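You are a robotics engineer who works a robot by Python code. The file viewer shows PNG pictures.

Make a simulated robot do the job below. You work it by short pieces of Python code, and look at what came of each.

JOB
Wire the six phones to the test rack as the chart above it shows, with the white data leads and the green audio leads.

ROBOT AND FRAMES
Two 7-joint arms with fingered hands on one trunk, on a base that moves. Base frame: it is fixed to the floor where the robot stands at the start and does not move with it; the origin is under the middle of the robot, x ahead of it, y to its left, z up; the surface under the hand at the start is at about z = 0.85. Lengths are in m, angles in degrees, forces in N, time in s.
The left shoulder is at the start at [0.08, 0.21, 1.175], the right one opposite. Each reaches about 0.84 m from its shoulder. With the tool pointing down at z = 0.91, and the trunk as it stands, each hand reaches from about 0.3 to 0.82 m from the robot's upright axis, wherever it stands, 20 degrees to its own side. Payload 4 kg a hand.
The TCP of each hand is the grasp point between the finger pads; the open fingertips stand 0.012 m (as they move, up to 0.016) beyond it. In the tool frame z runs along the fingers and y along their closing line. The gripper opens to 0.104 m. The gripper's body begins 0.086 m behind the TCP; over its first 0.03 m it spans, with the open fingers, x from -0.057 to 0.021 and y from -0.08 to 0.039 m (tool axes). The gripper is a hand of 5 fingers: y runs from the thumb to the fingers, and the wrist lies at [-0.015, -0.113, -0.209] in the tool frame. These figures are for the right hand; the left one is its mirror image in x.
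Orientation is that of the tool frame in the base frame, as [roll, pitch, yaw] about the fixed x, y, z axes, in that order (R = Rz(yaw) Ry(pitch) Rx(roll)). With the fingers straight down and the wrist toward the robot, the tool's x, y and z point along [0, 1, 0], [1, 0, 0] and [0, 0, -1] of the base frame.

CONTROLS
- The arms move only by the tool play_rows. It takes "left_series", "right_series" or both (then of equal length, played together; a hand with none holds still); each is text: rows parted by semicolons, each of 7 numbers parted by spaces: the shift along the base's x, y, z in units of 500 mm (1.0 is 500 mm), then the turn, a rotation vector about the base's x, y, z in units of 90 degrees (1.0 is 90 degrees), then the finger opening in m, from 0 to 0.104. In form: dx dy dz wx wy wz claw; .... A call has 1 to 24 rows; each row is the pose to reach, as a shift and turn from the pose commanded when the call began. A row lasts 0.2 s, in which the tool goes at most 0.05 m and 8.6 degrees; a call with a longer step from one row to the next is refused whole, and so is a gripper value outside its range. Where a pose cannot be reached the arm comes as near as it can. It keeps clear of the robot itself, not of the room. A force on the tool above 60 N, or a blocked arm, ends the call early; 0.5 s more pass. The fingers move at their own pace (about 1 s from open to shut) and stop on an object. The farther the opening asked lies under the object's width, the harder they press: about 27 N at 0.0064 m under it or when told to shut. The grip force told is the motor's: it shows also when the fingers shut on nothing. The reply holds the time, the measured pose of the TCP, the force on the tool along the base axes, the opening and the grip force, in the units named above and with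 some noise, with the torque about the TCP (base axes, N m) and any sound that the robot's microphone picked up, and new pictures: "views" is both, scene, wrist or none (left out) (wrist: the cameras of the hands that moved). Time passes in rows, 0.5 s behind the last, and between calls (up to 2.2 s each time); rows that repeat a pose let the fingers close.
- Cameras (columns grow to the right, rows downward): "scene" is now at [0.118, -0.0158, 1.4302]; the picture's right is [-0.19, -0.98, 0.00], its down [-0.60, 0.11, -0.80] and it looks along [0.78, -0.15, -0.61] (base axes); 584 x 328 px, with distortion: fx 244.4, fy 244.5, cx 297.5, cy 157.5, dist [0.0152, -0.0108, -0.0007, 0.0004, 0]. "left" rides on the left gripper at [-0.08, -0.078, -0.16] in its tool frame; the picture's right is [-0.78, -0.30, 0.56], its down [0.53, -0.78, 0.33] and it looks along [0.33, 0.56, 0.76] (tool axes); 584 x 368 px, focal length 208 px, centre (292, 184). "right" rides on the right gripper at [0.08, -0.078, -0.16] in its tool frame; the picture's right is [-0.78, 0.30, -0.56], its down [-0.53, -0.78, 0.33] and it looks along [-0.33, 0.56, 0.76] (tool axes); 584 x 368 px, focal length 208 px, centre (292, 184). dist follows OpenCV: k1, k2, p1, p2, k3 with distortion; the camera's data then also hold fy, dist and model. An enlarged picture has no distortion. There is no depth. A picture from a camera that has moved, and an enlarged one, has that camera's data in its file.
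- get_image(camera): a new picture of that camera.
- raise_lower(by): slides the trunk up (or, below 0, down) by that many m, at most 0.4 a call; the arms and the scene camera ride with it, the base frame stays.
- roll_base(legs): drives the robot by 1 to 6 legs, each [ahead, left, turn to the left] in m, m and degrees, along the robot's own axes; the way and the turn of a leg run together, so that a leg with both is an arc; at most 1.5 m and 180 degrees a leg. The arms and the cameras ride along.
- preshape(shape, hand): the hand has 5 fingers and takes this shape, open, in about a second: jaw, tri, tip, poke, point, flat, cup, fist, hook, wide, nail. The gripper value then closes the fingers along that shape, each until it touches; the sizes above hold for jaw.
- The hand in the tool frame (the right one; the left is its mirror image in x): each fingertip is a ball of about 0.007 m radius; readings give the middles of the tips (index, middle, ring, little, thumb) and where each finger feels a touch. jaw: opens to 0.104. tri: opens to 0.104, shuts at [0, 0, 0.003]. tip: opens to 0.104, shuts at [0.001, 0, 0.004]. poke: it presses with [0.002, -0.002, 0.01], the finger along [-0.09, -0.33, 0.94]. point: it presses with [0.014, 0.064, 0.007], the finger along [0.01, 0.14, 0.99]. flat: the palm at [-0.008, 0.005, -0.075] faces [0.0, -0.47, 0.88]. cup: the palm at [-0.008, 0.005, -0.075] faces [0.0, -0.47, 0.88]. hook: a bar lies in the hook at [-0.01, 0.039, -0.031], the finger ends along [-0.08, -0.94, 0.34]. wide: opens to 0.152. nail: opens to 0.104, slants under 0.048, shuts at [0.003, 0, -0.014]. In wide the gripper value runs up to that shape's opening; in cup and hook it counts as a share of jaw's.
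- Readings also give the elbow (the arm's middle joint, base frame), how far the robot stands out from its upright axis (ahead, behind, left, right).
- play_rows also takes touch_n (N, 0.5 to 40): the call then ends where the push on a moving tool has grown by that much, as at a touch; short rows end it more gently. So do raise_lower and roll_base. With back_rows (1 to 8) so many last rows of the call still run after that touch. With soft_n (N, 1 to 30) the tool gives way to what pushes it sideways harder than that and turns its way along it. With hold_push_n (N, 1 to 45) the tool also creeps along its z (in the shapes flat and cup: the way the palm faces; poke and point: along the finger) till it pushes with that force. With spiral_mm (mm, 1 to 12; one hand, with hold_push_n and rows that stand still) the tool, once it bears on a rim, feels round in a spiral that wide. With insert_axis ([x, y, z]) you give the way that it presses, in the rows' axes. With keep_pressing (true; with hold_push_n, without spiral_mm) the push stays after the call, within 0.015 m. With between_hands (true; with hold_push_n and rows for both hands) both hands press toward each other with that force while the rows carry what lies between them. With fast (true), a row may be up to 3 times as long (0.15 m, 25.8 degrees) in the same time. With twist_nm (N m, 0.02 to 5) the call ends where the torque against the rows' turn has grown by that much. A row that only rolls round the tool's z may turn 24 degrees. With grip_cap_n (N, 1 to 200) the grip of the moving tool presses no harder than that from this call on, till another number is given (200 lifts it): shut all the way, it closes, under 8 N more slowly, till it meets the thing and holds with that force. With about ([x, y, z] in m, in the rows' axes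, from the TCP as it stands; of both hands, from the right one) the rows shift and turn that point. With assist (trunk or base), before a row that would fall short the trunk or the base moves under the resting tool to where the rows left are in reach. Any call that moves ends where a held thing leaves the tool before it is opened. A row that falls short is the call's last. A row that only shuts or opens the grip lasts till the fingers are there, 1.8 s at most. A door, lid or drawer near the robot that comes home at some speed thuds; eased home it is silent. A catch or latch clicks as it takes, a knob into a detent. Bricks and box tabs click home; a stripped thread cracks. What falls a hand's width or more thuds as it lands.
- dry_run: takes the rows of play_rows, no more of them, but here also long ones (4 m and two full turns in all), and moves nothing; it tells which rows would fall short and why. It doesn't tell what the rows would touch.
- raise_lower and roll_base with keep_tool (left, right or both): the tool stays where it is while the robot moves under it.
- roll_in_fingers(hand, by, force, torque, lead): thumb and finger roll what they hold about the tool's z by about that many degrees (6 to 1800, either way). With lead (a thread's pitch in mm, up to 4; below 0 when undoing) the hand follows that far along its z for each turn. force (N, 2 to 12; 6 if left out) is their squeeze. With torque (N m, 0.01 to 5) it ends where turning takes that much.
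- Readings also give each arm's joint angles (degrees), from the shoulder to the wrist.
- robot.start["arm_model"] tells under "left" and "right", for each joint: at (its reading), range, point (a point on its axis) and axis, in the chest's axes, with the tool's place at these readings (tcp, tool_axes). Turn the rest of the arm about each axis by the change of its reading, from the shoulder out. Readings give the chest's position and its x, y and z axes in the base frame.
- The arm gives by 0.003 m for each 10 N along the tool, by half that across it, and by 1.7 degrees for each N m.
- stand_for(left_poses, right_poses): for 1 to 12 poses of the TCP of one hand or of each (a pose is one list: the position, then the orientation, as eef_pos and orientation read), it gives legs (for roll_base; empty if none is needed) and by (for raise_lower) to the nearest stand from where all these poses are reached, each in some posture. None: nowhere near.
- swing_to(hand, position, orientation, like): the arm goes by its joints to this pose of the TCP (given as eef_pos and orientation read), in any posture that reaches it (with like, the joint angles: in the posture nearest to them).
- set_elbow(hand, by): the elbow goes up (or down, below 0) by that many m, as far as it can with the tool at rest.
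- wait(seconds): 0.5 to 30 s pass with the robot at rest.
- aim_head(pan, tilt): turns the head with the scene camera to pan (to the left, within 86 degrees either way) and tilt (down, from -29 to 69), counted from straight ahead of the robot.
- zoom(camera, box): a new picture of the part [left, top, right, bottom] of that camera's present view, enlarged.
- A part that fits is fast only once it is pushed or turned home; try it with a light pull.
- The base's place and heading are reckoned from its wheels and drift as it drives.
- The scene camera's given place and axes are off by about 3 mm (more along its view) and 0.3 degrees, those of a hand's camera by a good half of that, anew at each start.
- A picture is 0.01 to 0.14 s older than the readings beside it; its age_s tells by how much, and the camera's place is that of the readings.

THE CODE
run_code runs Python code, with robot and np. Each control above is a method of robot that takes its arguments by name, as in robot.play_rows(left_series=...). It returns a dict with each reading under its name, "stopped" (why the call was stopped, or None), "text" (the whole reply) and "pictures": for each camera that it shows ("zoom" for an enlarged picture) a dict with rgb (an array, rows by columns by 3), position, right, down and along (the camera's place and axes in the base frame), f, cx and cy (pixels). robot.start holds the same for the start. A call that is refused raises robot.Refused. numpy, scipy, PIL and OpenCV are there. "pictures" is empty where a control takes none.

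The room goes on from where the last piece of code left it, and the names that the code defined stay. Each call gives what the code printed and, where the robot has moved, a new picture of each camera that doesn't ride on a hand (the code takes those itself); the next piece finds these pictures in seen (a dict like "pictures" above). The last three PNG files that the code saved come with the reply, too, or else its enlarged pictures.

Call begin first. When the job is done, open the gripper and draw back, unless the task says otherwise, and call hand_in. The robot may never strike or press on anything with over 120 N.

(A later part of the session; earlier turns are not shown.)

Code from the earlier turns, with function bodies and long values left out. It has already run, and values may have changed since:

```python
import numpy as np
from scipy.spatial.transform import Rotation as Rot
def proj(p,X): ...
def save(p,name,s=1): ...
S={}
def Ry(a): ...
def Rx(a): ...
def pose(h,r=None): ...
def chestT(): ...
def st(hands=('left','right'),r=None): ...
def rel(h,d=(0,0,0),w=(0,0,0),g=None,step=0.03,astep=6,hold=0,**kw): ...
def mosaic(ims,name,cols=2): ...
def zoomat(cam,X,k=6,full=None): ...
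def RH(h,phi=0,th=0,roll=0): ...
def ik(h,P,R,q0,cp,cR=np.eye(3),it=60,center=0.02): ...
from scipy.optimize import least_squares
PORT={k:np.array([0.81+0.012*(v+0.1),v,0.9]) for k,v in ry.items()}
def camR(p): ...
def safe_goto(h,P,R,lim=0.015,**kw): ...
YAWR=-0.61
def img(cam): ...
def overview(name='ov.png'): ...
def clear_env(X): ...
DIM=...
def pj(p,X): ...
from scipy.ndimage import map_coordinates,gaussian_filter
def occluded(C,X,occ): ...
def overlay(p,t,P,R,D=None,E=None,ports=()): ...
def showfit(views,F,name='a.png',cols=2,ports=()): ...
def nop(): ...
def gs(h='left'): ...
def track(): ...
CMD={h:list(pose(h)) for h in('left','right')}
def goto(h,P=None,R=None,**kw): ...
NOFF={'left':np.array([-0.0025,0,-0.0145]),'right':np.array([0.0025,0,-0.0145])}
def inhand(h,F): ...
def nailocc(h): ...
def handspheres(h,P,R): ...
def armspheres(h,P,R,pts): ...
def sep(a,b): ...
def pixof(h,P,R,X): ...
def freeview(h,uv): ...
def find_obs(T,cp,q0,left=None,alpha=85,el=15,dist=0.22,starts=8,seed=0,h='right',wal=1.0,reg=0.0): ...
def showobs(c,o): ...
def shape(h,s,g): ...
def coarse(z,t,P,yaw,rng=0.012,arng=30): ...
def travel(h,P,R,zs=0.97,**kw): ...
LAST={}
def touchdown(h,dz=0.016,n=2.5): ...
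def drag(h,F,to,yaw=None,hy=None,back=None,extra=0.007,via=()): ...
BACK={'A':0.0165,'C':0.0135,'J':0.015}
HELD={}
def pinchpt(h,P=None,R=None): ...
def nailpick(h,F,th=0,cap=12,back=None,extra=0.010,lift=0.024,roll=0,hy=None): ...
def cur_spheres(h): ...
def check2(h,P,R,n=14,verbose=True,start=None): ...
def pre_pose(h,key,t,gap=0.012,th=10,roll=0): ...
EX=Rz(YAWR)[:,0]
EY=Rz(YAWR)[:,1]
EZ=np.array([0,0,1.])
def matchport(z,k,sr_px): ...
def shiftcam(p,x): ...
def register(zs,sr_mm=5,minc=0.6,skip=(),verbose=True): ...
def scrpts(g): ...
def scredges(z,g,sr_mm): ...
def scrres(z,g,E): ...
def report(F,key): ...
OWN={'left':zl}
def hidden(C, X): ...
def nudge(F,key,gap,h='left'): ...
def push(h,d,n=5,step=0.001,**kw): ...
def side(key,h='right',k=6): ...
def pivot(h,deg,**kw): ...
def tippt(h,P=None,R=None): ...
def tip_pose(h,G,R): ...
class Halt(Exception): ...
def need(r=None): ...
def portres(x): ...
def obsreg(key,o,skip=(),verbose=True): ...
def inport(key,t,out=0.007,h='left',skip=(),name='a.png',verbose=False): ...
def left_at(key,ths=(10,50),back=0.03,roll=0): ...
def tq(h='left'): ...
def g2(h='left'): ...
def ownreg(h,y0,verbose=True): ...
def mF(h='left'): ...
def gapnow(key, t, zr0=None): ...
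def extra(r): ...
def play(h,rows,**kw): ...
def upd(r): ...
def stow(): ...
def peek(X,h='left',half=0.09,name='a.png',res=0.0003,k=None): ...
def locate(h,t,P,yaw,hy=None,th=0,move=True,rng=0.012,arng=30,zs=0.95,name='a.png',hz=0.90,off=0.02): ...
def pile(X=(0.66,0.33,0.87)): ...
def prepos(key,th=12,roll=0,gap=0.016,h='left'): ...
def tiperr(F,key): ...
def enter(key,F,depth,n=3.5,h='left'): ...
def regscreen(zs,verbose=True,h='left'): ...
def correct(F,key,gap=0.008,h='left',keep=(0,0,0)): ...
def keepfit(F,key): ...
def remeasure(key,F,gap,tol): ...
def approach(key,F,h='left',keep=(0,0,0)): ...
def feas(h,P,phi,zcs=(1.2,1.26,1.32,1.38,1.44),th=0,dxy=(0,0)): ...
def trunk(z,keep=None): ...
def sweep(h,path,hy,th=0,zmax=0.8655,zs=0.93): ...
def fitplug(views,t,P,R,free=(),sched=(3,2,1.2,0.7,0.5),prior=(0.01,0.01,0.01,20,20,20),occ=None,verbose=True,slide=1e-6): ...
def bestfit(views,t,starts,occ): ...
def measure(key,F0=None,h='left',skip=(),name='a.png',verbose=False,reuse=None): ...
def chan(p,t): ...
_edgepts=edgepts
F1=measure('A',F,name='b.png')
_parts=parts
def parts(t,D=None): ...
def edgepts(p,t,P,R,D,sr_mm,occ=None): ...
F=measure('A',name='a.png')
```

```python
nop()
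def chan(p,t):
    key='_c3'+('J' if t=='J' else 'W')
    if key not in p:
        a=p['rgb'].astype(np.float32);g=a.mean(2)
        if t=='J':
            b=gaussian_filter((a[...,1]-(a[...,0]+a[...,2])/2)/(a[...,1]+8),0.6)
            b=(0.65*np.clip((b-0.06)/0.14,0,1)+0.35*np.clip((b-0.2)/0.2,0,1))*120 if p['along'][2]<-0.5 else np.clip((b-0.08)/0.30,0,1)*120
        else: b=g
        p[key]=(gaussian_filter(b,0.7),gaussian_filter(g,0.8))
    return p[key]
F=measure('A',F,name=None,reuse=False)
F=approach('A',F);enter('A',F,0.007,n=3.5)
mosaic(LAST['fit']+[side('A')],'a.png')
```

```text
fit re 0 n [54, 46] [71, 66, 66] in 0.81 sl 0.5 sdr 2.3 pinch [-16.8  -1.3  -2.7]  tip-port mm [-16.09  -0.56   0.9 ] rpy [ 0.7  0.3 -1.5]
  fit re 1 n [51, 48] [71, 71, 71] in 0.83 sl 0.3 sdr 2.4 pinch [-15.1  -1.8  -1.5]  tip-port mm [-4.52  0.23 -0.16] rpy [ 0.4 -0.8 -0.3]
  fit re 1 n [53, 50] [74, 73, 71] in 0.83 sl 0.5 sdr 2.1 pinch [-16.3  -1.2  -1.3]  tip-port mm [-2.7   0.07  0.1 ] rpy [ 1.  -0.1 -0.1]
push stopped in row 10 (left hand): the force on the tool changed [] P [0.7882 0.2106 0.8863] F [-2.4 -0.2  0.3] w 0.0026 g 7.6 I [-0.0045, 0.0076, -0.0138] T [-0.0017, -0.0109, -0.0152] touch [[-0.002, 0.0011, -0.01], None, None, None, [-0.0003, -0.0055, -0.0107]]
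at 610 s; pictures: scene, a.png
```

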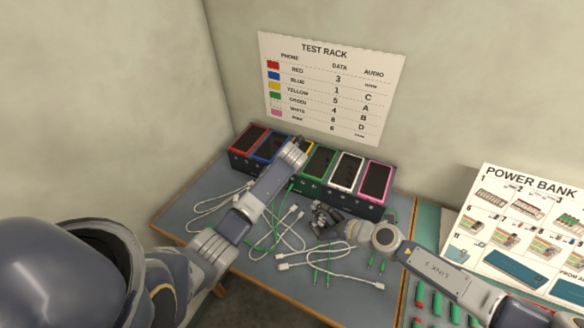

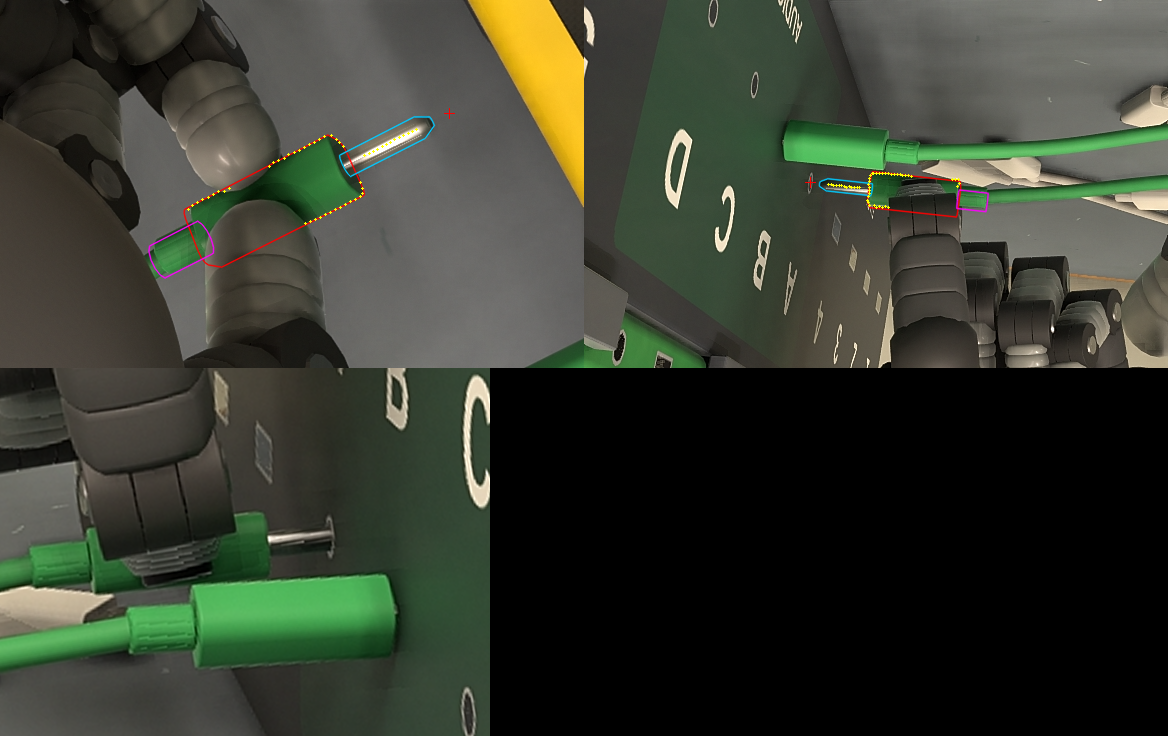

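```python
nop()
def release(h='left',extra_=0.009,up=0.014):
    t=HELD[h]['t'];rel(h,g=DIM[t]['w']+extra_,hold=1);HELD.pop(h)
    rel(h,(-0.001,0,up),step=0.005);rel(h,(-0.022,0,0.028),step=0.015)
def behind(key,t,out,h='left',th=45,roll=0,name=None,dz=-0.001):
    shape(h,'tip',0.016)
    R=RH(h,YAWR,th,roll);L=DIM[t]['L'];bk={'J':0.006,'A':0.0085,'C':0.008}[t]
    G=PORT[key]-EX*(out+L+bk+0.006)+[0,0.002,0.022]
    W,_=check2(h,tip_pose(h,G,R),R,verbose=False)
    if W[0]>0.002 or W[3]<0.01: print(W);raise Halt('behind')
    goto(h,tip_pose(h,G,R),R,step=0.02,hold=1);need()
    Fp=inport(key,t,out,name=name);LAST['ip']=[overlay(p,t,Fp['P'],Fp['R'],Fp['D'],e) for p,e in zip(Fp['views'],Fp['E'])]
    if Fp['score']<30 or np.abs(Fp['d'][1:]).max()>0.003 or np.abs(Fp['off']).max()>0.007: mosaic(LAST['ip'],'a.png');raise Halt('inport fit')
    G=Fp['P']-Fp['R'][:,0]*(L+bk)-Fp['off']+[0,0,dz]
    goto(h,tip_pose(h,G+[-0.002,0,0.008],R),R,step=0.008);goto(h,tip_pose(h,G,R),R,step=0.004);need()
    rel(h,g=0,hold=2,grip_cap_n=12);g2(h)
    return Fp
def shove(key,h='left',fmax=26,nmax=14):
    snap=False;k=0
    for i in range(nmax):
        F_=mF(h);f=-F_@EX;lat=np.clip(np.array([0,F_[1],F_[2]-1.0])*0.0004,-0.0012,0.0012)
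        adv=0.003 if f<9 else (0.0018 if f<fmax-3 else 0)
        if snap and f>10: break
        w=0.0012 if f>6 and not snap else 0;d=EX*adv+lat-[0,0,adv*0.12];ax=[EY,EZ][k%2];k+=1
        rows=[(d*0.5+ax*w,(0,0,0),0),(d-ax*w,(0,0,0),0),(d,(0,0,0),0),(d,(0,0,0),0),(d,(0,0,0),0)]
        r=play(h,rows);snap|=bool(r.get('heard'))
        print(f"   F {mF(h).round(1)}",r.get('heard') or '',r['stopped'] or '')
        if r['stopped'] or abs(mF(h)[2])>8 or abs(mF(h)[1])>8: break
    return snap
def leave(key,t,h='left',name='a.png'):
    f=max(-mF(h)@EX,0);rel(h,-EX*max(0.0005,(f-3)*0.0005),step=0.003)
    rel(h,g=0.016,hold=1);rel(h,(-0.004,0,0.002));rel(h,(-0.004,0,0.022),step=0.008);CMD[h]=list(pose(h))
    Fp=inport(key,t,0.0005,name=name)
    return Fp
push('left',0.002,n=3);release();USED=['B','A']
Fp=behind('A','J',0.007)
snap=shove('A');a=side('A')
if snap: Fp=leave('A','J')
else: mosaic([a,zoomat('left',PORT['A']-EX*0.018,6)],'a.png')
```

```text
push None [] P [0.7898 0.2118 0.8866] F [-4.4 -1.  -0.7] w 0.0026 g 7.9 I [-0.0045, 0.0076, -0.0138] T [-0.0017, -0.0109, -0.0152] touch [[-0.0005, 0.0015, -0.0097], None, None, None, [-0.0014, -0.0054, -0.0113]]
  inport A: face-port mm [-8.43 -0.1  -0.36] rpy [-13.4  -4.1   0.4] n [55, 59] [83, 83, 82] off [-1.1 -2.2  0.8]
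 P [0.7716 0.2121 0.8976] F [-1.  -0.1 -0.2] T [-0.02  0.02  0.04] w 0.0001 g 6.0 tI [-0.0047, 0.0027, 0.0055] tT [-0.0034, -0.0036, 0.0059] 
   F [-6.3  0.8 -0.1]  
   >> ['heard: snap']
   F [-7.7  1.6  0.3] snap 
   F [-11.5   1.8   1.1]  
  inport A: face-port mm [ 0.39 -0.29  0.3 ] rpy [ 6.8 -0.7 -0.4] n [74, 70] [101, 101, 100] off [-0.1 -2.8 -0.5]
at 631 s; pictures: scene, a.png
```

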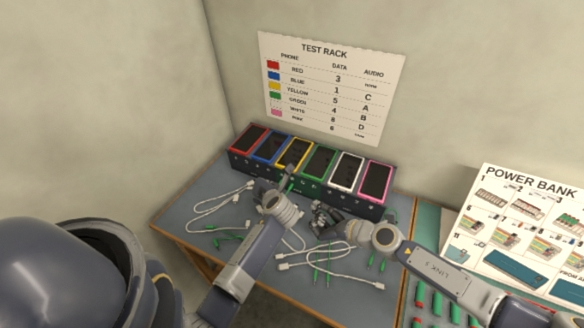

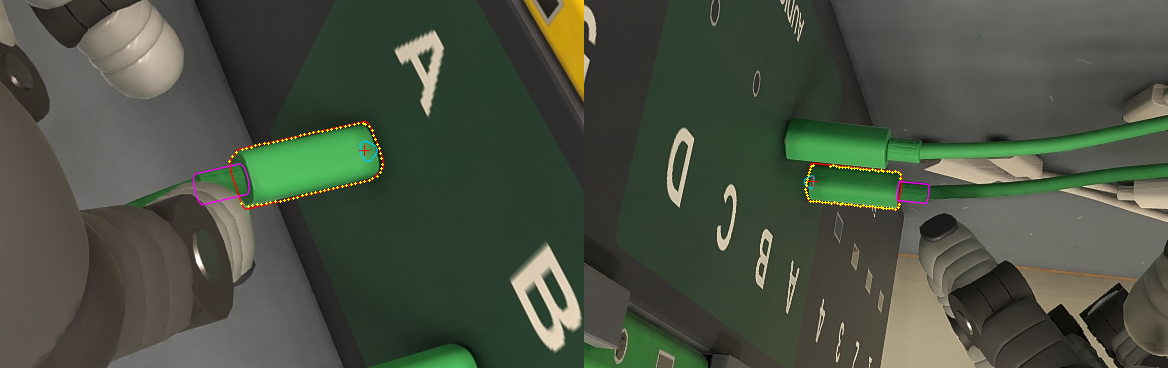

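```python
nop();stow();ov=overview()
```

```text
at 636 s; pictures: scene, ov.png
```

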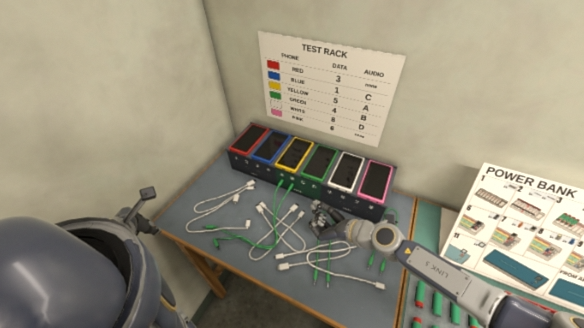

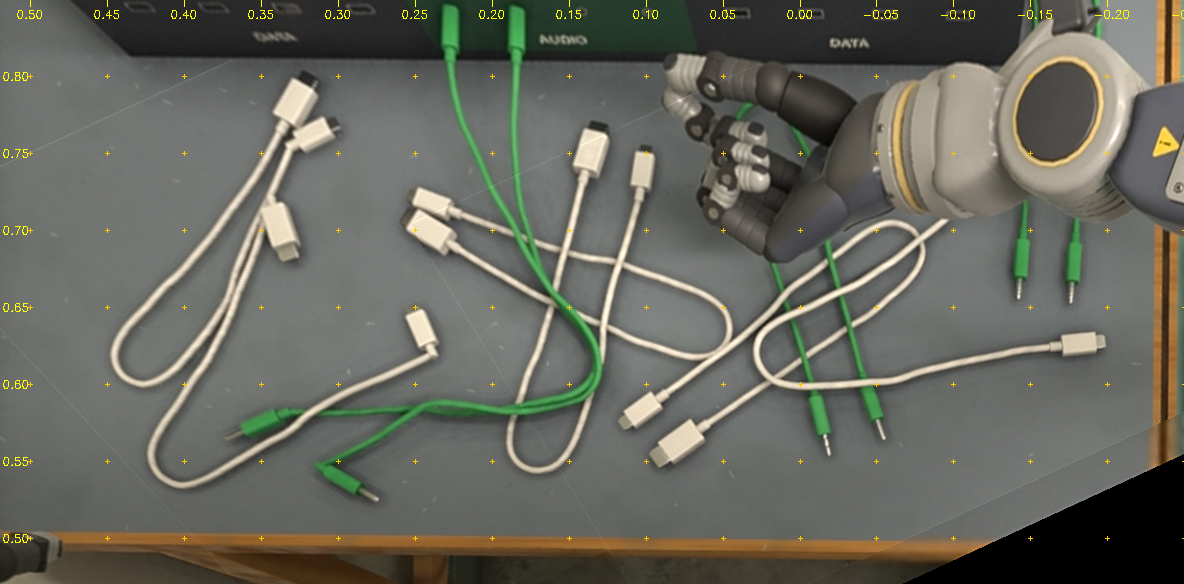

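```python
nop()
sweep('left',[(0.632,0.417),(0.565,0.468)],-95)
safe_goto('left',[0.62,0.42,0.96],RH('left',-45,15),lim=0.005)
peek([0.70,0.35]);
```

```text
touch z 0.8623
 P [0.564  0.4688 0.8624] F [ 0.1 -0.4 -0.2] w 0.0 g 12.4 I [-0.0046, 0.0044, 0.0043] T [0.0001, -0.0035, 0.0033] touch [None, None, None, None, None]
at 650 s; pictures: scene, a.png
```

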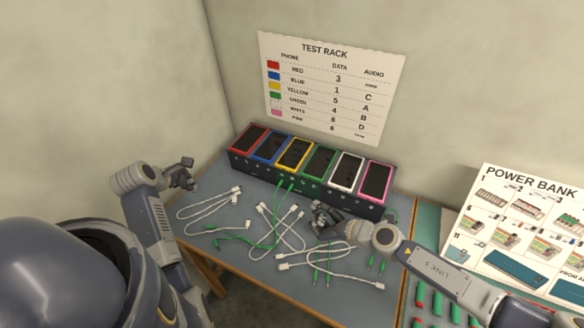

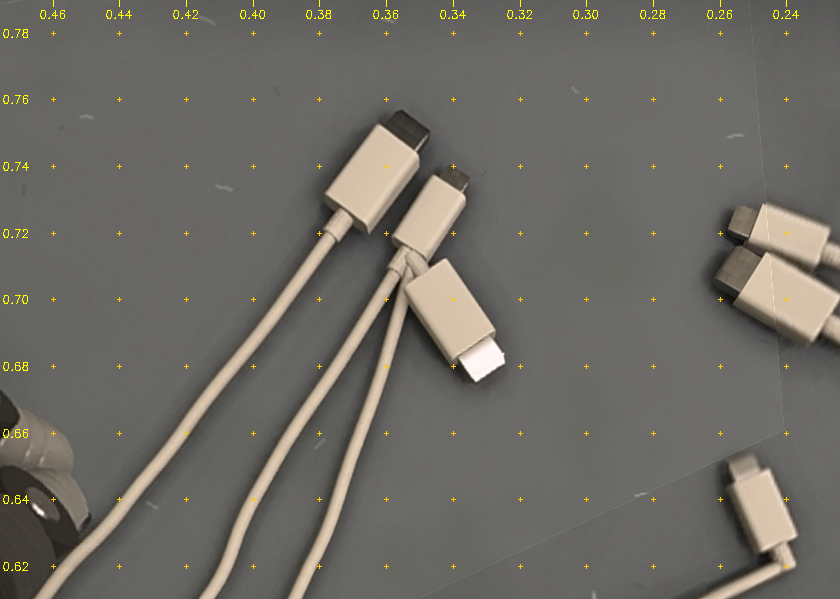

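```python
nop()
sweep('left',[(0.676,0.392),(0.700,0.440)],48)
safe_goto('left',[0.66,0.42,0.95],RH('left',0,10),lim=0.005)
peek([0.72,0.39]);
```

```text
touch z 0.8616
 P [0.7014 0.4399 0.8619] F [-0.5 -1.3  3.2] w 0.0 g 12.5 I [-0.0048, 0.0044, 0.0036] T [0.0011, -0.0032, 0.0029] touch [None, None, None, None, None]
at 664 s; pictures: scene, a.png
```

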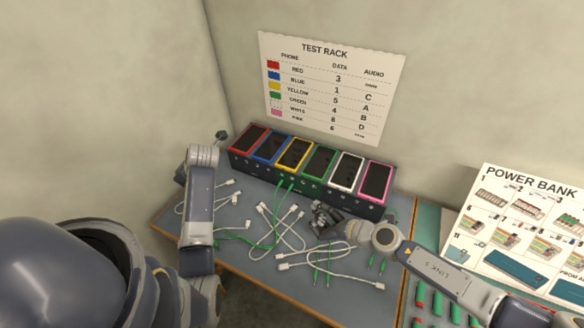

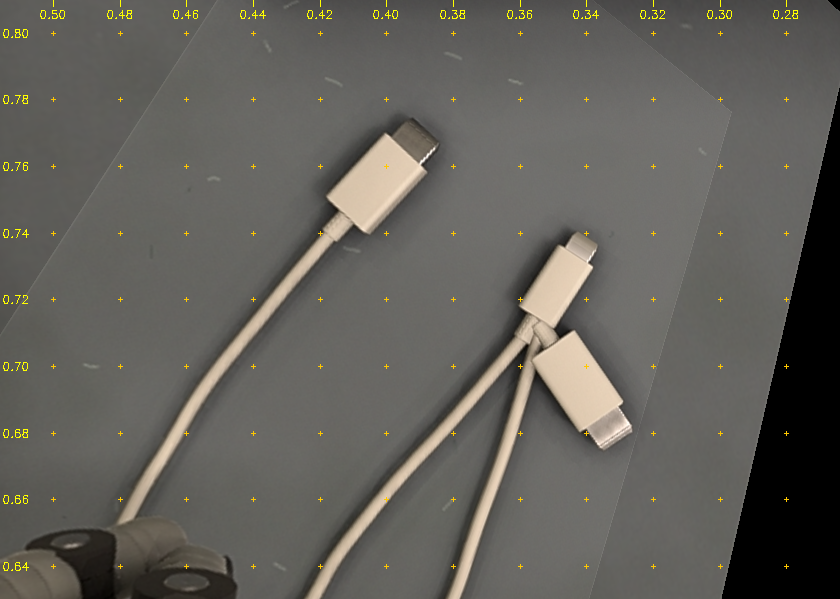

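```python
nop()
_ce=clear_env;XBOX=[]
def clear_env(X):
    d=_ce(X);X=np.atleast_2d(X)
    for lo,hi in XBOX: d=np.minimum(d,np.linalg.norm(np.maximum(np.maximum(np.array(lo)-X,X-np.array(hi)),0),axis=1))
    return d
def usedboxes(m=0.012):
    return [([0.66 if len(k)==1 else 0.70,PORT[k][1]-0.012,0.85],[0.81,PORT[k][1]+0.012,PORT[k][2]+0.005-m]) for k in USED]
def left_at(key,ths=(8,45),roll=0,verbose=False,h='left'):
    cp,_=chestT();out=[]
    for th in ths:
        R=RH(h,YAWR,th,roll);P=PORT[key]-EX*0.035;q,e,m,pts=ik(h,P,R,[30,35,-30,70,-15,-85,95],cp);out.append(armspheres(h,P,R,pts))
        if verbose or e>0.001 or m<12: print('  th',th,'err %.3f marg %.0f'%(e,m))
    return np.concatenate([o[0] for o in out]),np.concatenate([o[1] for o in out])
def plan_obs(key,roll=0,ths=(8,45),el=15,dist=0.32,alpha=82,starts=2):
    global XBOX
    L=left_at(key,ths,roll);XBOX=usedboxes()
    try:
        c,o=find_obs(PORT[key]-[0.012,0,0],chestT()[0],np.array(S['right_joint angles']),L,starts=starts,dist=dist,el=el,alpha=alpha,reg=0.006)[0];showobs(c,o)
    finally: XBOX=[]
    return o
def go_obs(o,via=None):
    global XBOX
    XBOX=usedboxes()
    try:
        P0,R0=CMD['right'];q=S['right_joint angles']
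        for up in([None,0.04,0.09] if via is None else [via]):
            way=[(o['P'],o['R'])] if up is None else [(P0+[-0.01,0,up],R0),(o['P']+[-0.01,0,up],o['R']),(o['P'],o['R'])]
            s=(P0,R0,q);ok=True
            for P,R in way:
                W,qq=check2('right',P,R,start=s,verbose=False,n=8);s=(P,R,qq);ok&=W[0]<0.002 and W[2]>0.018 and W[3]>0.02
            if ok: break
        if not ok: print(W);raise Halt('no observer path')
    finally: XBOX=[]
    for P,R in way: goto('right',P,R);need()
    if np.linalg.norm(pose('right')[0]-o['P'])>0.008: st(['right']);raise Halt('observer fell short')
o=plan_obs('1');go_obs(o);st(['right'])
mosaic([img('right'),side('1')],'a.png')
```

```text
cost 1.6 a 81 e 18 D 0.38 uv [192. 182.] cl 0.035 sl 0.040 m 40 cam [0.745 0.038 1.017] P [0.686 0.22  0.979] q [-19.  59. -87.  42. -54.  25. -49.]
t=666.0 stopped=None
 right: P [0.687  0.2213 0.9771] rpy [-86.   18.5 -12.6] F [-0.1 -0.   0.8] w 0.0039 g 0.1 q [-18.2, 59.4, -87.7, 42.8, -54.0, 24.2, -48.5] elb [ 0.549 -0.26   1.173]
at 666 s; pictures: scene, a.png
```

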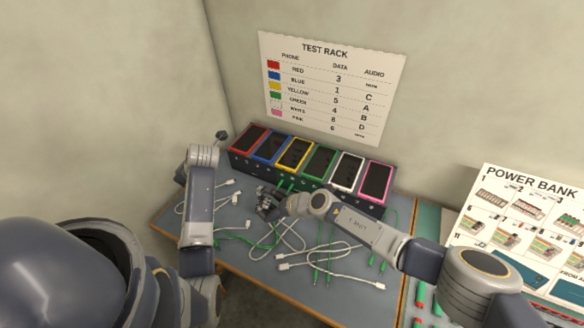

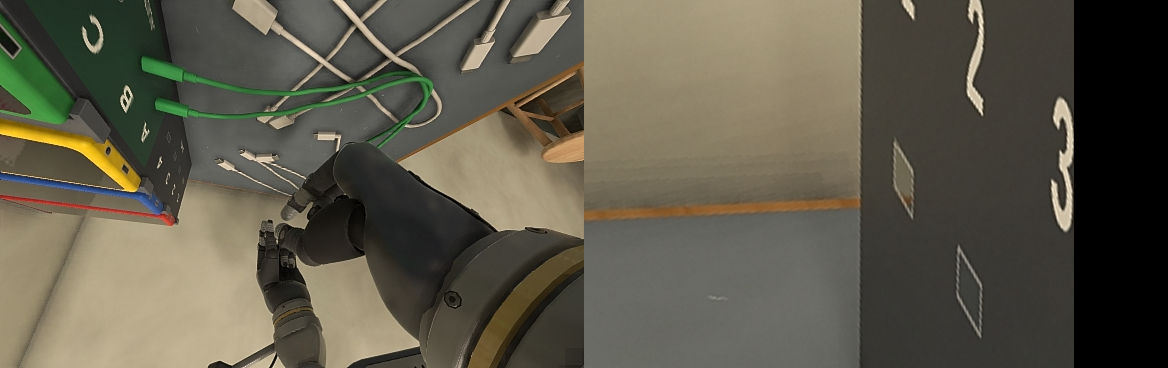

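```python
nop()
def safe_goto(h,P,R,lim=0.012,**kw):
    P=np.array(P,float);P0,R0=CMD[h];q=S[h+'_joint angles'];cp,cR=chestT();w=Rot.from_matrix(R@R0.T).as_rotvec();oth=cur_spheres('left' if h=='right' else 'right')
    n=int(np.clip(max(np.linalg.norm(P-P0)/0.03,np.linalg.norm(w)/0.2),2,14));c0=None
    for s in np.linspace(0,1,n+1):
        Pi=P0+(P-P0)*s;Ri=Rot.from_rotvec(w*s).as_matrix()@R0
        q,e,m,pts=ik(h,Pi,Ri,q,cp,cR,it=20);sp=armspheres(h,Pi,Ri,pts);c=(clear_env(sp[0])-sp[1])[5:].min();o=sep(sp,oth)
        if c0 is None: c0,o0=c,o;continue
        if e>0.004 or c<min(lim,c0-0.002) or o<min(0.012,o0-0.002): raise Halt(f'check at {s:.2f}: err {e:.4f} env {c:.3f} other {o:.3f}')
    r=goto(h,P,R,**kw);e=np.linalg.norm(pose(h)[0]-P)
    if e>0.006: print('fell short',e);raise Halt('short')
    return r
safe_goto('left',[0.68,0.42,0.93],RH('left',-40,0));shape('left','nail',0.026)
F=locate('left','A',[0.764,0.394],-42,name=None)
ok=nailpick('left',F,th=0,cap=8,back=0.0175)
mosaic([LAST['loc'][0],LAST['pk'][0]],'a.png')
```

```text
fit A: P [0.7652 0.3932 0.8537] rpy [ -0.5  -1.5 -43.5] n [105] in 0.98
 P [0.7518 0.4067 0.8431] F [0.  0.3 1. ] w 0.0261 g 0.1 I [-0.0021, 0.0202, -0.0141] T [-0.0024, -0.0218, -0.0151] touch [[-0.0062, 0.016, -0.0059], None, None, None, None]
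 P [0.7514 0.4064 0.8425] F [0.7 0.7 3. ] w 0.0121 g 4.7 I [-0.0037, 0.0119, -0.0137] T [-0.0026, -0.0142, -0.0171] touch [[-0.0048, 0.011, -0.0108], None, None, None, [-0.0026, -0.0083, -0.0143]]
 P [0.7502 0.4064 0.8658] F [ 0.3  0.9 -0.1] w 0.0114 g 5.3 I [-0.0037, 0.0119, -0.0137] T [-0.0039, -0.0141, -0.0144] touch [[-0.0042, 0.0081, -0.0125], None, None, None, [-0.0034, -0.0087, -0.0131]]
 P [0.7503 0.4063 0.8657] F [0.  0.  0.3] w 0.0101 g 8.1 I [-0.0037, 0.0119, -0.0137] T [-0.0039, -0.0141, -0.0144] touch [[-0.0034, 0.0066, -0.012], None, None, None, [-0.0038, -0.009, -0.0117]]
at 682 s; pictures: scene, a.png
```

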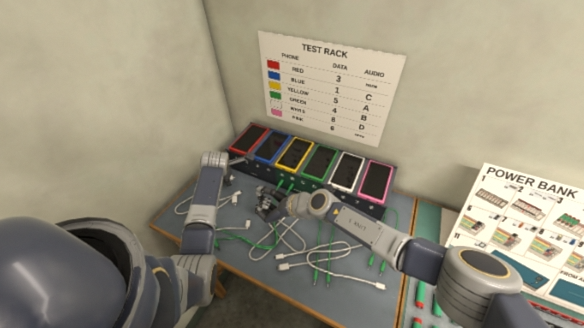

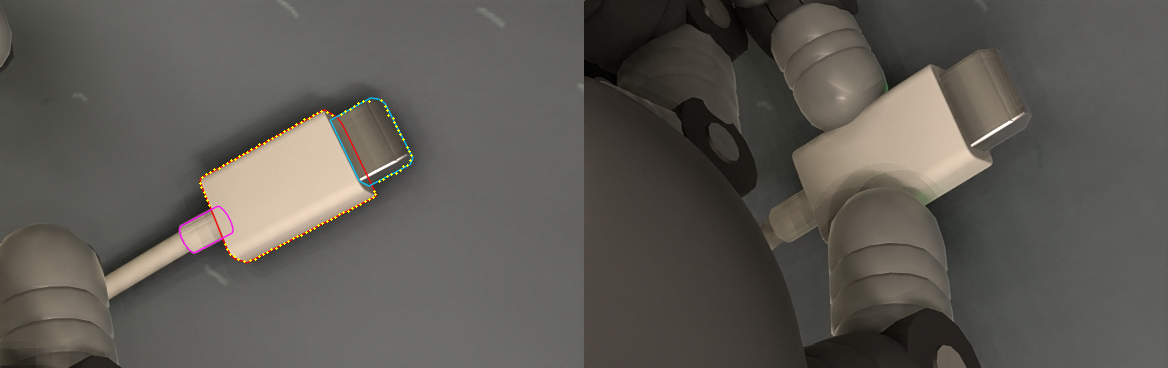

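```python
nop()
safe_goto('left',[0.735,0.40,0.92],RH('left',-10,8));need()
prepos('1',9,0,gap=0.018);gs()
F=measure('1',verbose=True)
```

```text
P [0.7677 0.4005 0.887 ] F [-0.4 -0.3  0.5] w 0.009 g 8.0 I [-0.0034, 0.0107, -0.0146] T [-0.0036, -0.013, -0.015] touch [[-0.0019, 0.006, -0.0103], None, None, None, [-0.0011, -0.0084, -0.0072]]
reg [ 2.  -0.1 -0.1 -0.5  1.5  0.5] 2:0.03 blueJ:0.05 2:0.04 3:0.02 4:0.02 blueJ:0.03 yellowC:0.04 yellowJ:0.04
regscreen [-0.5 -4.3  1.5 -6.5 -0.2 -0.6] [9, 18, 34] [61, 61, 32]
  fit re 0 n [54, 63] [93, 92, 91] in 0.91 sl -2.0 sdr 1.5 pinch [-18.1  -1.6   0.7]  tip-port mm [-18.96  -0.96  -1.44] rpy [17.1  2.2  4.5]
at 686 s; pictures: scene, a.png
```

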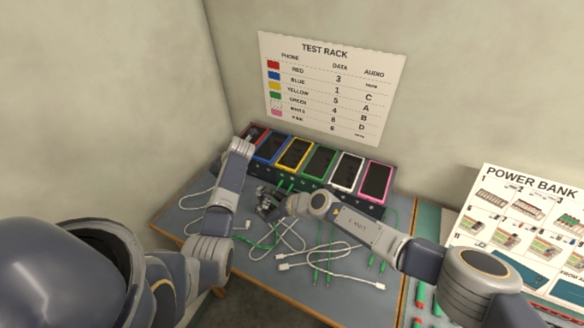

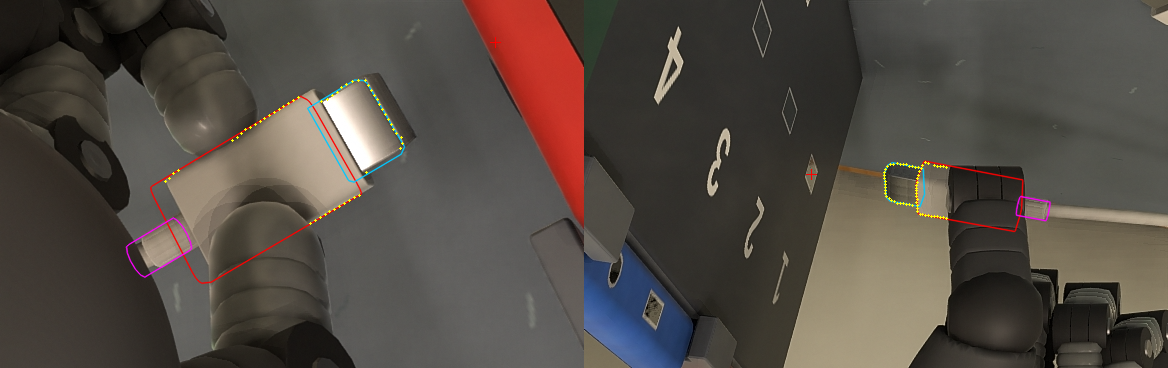

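```python
nop()
import inspect, time
```

```text
at 686 s; pictures: none, as the robot has not moved
```

```python
nop()
import types
done=['measure','approach','enter','correct','prepos','behind','shove','leave','release','push','nailpick','locate']
names=[k for k,v in globals().items() if isinstance(v,types.FunctionType) and k not in done and v.__globals__ is globals()]
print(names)
out=''
for fn in ['nop','pose','play','rel','goto','safe_goto','need','RH','travel','stow','trunk','feas','check2','img','zoom','zoomat','mosaic','gs','g2','mF','shape','touchdown','pinchpt','tip_pose','pre_pose','nudge','remeasure','pivot','tiperr','report','inport','plan_obs','go_obs','overview','peek','side']:
    try: out+=inspect.getsource(globals()[fn])
    except Exception as e: out+=fn+' nosrc\n'
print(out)
```

```text
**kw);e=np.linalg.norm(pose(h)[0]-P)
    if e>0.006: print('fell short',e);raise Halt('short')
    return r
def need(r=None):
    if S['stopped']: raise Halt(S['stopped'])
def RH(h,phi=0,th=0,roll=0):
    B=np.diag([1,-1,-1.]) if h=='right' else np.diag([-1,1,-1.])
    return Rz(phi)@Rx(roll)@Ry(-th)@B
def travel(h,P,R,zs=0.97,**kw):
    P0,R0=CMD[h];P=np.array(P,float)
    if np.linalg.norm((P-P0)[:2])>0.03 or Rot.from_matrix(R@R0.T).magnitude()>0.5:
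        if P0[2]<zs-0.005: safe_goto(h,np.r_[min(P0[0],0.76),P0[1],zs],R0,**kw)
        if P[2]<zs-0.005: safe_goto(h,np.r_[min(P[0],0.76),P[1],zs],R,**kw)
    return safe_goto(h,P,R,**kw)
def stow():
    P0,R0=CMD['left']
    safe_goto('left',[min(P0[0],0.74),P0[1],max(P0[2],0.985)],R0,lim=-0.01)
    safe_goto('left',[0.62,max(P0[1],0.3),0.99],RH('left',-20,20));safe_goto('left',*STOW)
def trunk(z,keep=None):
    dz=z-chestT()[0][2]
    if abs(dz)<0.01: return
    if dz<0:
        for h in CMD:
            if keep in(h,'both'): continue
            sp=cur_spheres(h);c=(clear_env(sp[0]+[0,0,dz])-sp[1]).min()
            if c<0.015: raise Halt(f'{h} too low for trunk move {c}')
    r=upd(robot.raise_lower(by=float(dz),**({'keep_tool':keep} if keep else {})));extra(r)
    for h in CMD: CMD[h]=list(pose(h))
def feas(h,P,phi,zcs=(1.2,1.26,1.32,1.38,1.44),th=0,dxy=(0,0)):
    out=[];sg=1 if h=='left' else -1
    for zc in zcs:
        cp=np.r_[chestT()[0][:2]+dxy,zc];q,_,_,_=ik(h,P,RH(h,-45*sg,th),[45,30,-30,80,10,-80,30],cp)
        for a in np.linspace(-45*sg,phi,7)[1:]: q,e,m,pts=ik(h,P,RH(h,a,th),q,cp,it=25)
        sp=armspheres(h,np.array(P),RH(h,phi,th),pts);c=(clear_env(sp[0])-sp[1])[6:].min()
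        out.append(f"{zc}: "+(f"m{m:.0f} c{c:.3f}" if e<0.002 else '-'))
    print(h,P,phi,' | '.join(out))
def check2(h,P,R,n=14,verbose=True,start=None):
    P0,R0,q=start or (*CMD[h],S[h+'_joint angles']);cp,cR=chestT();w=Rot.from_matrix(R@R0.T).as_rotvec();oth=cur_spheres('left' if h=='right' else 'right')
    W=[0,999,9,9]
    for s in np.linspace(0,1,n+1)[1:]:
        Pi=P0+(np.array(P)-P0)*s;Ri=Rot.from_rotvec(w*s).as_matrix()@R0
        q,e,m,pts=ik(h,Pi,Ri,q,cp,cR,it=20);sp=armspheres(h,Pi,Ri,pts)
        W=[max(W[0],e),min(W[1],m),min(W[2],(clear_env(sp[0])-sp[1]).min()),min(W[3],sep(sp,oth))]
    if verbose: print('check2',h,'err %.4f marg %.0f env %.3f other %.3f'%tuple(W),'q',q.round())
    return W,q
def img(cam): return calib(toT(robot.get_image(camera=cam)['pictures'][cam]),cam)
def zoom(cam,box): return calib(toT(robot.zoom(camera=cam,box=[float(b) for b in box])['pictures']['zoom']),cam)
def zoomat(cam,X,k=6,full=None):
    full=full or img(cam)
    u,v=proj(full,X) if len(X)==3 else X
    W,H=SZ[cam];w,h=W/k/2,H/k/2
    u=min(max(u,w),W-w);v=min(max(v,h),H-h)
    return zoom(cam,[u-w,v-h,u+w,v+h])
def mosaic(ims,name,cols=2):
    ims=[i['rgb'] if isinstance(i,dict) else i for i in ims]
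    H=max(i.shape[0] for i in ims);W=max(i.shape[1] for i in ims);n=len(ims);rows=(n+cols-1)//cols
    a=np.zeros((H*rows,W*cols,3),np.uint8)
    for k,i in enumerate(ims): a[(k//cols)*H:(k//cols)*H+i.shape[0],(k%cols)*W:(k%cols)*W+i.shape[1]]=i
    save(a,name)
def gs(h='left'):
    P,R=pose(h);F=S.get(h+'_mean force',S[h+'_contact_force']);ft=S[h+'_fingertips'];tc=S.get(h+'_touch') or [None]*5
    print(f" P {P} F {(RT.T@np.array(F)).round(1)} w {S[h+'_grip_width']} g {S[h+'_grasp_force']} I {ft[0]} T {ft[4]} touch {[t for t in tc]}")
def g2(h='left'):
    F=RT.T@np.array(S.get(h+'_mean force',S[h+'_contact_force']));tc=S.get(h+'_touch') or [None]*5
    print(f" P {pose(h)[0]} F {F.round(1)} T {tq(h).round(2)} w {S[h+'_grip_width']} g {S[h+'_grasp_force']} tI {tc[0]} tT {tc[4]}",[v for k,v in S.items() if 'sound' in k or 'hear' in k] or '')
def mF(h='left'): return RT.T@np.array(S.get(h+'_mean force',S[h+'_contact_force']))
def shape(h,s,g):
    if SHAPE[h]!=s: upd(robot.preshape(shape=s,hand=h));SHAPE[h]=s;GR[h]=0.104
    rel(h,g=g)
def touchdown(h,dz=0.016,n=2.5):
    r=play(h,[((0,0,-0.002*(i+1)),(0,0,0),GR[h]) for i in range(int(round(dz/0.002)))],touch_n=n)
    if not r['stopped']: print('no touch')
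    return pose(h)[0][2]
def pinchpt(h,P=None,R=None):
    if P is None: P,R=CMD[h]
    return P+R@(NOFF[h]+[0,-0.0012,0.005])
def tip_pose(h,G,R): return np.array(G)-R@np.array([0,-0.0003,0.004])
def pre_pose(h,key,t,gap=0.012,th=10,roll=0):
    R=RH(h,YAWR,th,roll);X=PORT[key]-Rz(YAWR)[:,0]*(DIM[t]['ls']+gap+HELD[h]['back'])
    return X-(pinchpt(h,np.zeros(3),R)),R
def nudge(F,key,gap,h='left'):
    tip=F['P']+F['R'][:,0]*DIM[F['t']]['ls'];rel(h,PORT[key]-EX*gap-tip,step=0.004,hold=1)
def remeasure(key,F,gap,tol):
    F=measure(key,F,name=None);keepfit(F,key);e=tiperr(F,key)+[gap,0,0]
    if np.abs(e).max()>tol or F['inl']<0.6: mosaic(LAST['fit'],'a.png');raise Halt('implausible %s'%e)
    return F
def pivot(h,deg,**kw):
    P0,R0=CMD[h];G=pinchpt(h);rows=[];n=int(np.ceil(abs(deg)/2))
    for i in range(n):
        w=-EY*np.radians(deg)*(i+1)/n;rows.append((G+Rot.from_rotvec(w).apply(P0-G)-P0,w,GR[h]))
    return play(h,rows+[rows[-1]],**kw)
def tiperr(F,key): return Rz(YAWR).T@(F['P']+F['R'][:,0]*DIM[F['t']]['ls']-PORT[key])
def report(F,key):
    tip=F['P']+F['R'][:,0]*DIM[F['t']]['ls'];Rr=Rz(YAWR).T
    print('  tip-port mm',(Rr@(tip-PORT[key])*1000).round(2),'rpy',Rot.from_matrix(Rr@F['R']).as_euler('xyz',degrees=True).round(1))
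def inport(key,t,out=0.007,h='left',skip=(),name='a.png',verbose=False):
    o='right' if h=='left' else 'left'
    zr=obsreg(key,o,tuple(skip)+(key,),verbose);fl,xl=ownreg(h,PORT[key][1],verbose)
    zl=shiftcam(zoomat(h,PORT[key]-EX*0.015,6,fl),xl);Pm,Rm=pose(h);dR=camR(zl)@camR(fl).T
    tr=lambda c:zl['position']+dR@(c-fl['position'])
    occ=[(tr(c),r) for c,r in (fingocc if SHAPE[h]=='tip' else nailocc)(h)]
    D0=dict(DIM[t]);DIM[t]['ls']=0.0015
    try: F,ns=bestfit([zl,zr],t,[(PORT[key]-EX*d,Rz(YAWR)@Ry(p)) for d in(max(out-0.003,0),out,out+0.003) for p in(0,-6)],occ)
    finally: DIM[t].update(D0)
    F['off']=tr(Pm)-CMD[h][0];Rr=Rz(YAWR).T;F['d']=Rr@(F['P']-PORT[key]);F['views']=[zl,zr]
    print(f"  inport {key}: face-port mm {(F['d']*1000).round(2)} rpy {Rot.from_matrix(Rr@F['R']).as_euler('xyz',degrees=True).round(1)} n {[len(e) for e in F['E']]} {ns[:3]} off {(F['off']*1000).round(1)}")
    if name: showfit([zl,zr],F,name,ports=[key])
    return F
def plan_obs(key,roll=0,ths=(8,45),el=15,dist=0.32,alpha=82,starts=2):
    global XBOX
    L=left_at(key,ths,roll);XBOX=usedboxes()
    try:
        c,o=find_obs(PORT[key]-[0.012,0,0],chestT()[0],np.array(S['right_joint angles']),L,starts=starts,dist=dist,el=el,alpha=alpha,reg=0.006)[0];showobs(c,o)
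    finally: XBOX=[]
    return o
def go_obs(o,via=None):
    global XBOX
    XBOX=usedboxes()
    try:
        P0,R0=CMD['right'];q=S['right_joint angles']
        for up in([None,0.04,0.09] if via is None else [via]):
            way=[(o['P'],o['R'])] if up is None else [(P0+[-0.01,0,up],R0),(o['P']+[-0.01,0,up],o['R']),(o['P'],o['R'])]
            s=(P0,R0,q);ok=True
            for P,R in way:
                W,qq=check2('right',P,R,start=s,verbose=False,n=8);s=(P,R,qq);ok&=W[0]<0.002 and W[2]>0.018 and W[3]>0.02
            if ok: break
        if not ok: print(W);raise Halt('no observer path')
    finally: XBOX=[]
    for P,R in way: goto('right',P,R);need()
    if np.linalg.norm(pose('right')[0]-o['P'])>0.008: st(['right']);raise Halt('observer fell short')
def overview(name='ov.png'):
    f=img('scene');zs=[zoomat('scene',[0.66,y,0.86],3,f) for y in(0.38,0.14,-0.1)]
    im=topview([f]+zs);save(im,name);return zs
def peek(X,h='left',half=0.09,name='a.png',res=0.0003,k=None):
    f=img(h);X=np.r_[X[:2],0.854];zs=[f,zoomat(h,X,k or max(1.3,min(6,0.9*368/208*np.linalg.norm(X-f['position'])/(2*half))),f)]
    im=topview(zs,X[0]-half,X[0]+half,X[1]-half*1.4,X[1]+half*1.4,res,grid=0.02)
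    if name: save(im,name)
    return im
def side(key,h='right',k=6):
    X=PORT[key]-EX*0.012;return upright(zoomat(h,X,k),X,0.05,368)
at 686 s; pictures: none, as the robot has not moved
```

```python
nop()
out=''
for fn in ['fitplug','bestfit','chan','edgepts','obsreg','ownreg','regscreen','register','shiftcam','hidden','nailocc','overlay','showfit','coarse','drag','sweep']:
    try: out+=inspect.getsource(globals()[fn])
    except Exception as e: out+=fn+' nosrc\n'
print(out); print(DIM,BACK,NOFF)
```

```text
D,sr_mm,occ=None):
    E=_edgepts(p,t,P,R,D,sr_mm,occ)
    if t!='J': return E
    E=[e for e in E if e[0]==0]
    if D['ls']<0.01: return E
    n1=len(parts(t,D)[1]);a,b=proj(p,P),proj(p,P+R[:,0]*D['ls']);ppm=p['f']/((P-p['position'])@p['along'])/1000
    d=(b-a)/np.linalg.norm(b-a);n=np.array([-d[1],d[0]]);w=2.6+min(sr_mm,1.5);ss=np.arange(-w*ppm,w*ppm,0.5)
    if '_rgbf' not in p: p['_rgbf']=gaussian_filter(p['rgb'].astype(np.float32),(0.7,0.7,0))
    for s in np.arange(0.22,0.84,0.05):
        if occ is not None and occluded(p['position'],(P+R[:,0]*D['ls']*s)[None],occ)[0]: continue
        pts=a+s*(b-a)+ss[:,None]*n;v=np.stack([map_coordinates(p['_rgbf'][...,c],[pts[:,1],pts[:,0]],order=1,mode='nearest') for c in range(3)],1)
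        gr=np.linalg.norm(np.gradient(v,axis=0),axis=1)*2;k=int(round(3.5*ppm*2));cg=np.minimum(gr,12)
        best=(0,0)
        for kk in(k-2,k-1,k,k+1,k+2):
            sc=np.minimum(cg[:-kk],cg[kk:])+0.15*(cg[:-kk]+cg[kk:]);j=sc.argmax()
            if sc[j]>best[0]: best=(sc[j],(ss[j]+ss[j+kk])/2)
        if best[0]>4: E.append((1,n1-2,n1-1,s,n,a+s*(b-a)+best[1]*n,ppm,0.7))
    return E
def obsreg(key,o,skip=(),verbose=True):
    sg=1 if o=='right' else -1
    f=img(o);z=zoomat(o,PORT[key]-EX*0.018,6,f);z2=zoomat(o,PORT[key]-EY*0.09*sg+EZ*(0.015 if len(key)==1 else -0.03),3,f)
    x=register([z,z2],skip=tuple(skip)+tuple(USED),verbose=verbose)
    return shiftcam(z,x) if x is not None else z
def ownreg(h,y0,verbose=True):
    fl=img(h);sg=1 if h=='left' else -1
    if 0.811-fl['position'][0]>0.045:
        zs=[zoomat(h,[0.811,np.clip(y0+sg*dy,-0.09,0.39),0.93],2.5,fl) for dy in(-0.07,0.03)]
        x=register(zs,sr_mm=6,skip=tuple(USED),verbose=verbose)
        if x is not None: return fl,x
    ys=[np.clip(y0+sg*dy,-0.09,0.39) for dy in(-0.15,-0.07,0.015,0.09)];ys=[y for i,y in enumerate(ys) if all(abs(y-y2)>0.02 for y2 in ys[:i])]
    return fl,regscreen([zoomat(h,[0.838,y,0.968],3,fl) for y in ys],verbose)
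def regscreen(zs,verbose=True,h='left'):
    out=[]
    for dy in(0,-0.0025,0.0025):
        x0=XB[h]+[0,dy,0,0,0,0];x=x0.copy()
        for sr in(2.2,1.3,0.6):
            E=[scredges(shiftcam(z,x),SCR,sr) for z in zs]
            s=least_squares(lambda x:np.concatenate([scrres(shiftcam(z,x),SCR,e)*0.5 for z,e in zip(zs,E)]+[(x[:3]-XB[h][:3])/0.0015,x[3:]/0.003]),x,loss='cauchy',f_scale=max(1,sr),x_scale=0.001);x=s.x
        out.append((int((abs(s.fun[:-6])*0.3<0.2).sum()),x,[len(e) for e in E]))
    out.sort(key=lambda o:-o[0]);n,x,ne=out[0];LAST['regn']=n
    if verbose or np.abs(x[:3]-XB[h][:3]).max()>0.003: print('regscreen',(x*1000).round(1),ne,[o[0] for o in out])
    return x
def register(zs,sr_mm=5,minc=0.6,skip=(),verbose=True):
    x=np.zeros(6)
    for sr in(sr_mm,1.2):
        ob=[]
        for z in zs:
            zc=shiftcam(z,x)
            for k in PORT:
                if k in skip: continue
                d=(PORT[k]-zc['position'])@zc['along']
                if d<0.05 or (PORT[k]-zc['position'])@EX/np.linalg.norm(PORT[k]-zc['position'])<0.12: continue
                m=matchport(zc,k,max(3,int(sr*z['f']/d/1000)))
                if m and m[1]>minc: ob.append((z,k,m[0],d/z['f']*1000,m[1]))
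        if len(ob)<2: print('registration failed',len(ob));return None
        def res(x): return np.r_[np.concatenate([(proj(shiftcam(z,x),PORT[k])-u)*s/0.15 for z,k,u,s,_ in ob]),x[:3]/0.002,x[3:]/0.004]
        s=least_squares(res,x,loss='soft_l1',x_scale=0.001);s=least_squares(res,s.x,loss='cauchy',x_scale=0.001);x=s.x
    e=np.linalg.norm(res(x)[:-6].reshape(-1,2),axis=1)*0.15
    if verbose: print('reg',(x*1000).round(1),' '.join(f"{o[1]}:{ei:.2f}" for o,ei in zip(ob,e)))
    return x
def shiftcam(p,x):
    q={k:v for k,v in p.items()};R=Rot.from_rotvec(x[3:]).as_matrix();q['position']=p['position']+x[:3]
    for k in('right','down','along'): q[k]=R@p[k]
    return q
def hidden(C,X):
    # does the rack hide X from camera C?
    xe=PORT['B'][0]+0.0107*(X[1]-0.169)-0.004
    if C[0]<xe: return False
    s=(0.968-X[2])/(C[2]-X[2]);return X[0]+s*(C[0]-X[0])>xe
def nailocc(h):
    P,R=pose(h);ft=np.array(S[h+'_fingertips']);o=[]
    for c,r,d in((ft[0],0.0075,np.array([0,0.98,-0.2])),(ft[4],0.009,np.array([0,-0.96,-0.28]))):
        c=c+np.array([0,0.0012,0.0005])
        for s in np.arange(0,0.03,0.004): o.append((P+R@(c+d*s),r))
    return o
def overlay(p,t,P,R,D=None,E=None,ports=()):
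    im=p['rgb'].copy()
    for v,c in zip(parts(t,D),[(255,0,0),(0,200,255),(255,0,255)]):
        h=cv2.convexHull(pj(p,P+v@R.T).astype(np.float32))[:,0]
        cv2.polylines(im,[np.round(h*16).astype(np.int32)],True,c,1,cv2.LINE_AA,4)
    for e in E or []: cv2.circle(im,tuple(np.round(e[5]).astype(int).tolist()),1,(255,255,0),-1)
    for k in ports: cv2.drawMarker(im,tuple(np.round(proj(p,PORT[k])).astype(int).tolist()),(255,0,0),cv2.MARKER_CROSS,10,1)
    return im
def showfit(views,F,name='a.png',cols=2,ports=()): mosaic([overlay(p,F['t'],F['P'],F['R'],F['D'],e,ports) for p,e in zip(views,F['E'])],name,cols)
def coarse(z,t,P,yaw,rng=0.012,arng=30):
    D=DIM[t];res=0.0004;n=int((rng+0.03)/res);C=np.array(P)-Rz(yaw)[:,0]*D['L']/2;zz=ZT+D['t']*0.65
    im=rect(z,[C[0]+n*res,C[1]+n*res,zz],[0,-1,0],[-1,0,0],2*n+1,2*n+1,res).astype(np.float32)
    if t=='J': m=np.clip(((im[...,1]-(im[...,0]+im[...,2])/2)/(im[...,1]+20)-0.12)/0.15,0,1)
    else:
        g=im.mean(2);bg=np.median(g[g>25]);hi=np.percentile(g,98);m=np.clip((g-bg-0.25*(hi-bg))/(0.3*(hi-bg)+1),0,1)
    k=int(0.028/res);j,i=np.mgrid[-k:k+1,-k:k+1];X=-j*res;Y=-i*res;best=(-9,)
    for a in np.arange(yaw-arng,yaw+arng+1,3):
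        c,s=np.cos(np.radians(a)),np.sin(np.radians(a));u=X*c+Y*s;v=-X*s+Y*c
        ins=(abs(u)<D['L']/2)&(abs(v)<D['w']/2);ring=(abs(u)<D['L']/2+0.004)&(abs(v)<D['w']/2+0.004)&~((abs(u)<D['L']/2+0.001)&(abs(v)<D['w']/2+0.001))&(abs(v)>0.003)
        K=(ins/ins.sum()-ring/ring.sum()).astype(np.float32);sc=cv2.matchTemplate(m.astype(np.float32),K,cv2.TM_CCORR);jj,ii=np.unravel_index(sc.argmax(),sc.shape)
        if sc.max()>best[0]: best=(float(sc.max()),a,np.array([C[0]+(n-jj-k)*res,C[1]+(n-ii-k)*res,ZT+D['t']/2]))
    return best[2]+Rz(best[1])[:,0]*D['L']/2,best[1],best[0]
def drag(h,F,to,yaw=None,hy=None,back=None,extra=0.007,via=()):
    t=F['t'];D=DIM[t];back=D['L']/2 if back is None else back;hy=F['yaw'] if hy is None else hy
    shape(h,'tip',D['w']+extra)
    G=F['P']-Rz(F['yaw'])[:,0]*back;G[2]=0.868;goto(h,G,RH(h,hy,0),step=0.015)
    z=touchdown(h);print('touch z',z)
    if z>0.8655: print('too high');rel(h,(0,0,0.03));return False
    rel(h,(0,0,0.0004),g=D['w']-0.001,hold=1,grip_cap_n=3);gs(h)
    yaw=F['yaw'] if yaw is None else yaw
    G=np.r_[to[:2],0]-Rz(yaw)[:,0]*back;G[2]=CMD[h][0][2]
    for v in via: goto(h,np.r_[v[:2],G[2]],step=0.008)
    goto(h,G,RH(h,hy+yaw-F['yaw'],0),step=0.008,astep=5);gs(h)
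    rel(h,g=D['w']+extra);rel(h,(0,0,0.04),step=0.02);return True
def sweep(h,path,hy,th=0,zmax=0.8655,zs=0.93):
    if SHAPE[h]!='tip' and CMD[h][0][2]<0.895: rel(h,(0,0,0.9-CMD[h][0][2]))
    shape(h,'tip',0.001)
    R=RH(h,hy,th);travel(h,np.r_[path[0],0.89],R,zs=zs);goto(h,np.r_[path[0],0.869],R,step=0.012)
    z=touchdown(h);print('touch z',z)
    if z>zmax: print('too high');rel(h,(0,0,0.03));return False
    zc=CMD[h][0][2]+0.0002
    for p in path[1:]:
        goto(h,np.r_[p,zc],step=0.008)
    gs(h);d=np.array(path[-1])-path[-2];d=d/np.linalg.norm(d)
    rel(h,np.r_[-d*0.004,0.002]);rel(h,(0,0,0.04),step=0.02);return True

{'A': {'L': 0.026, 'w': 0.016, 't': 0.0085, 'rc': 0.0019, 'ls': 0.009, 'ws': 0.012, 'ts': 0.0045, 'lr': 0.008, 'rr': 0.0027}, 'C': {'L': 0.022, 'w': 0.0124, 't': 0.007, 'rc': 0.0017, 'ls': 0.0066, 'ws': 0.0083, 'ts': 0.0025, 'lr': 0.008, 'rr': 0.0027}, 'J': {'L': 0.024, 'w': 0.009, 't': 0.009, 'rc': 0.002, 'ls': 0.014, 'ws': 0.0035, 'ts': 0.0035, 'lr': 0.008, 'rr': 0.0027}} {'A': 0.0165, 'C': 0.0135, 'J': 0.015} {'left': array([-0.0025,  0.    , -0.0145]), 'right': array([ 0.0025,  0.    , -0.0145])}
at 686 s; pictures: none, as the robot has not moved
```

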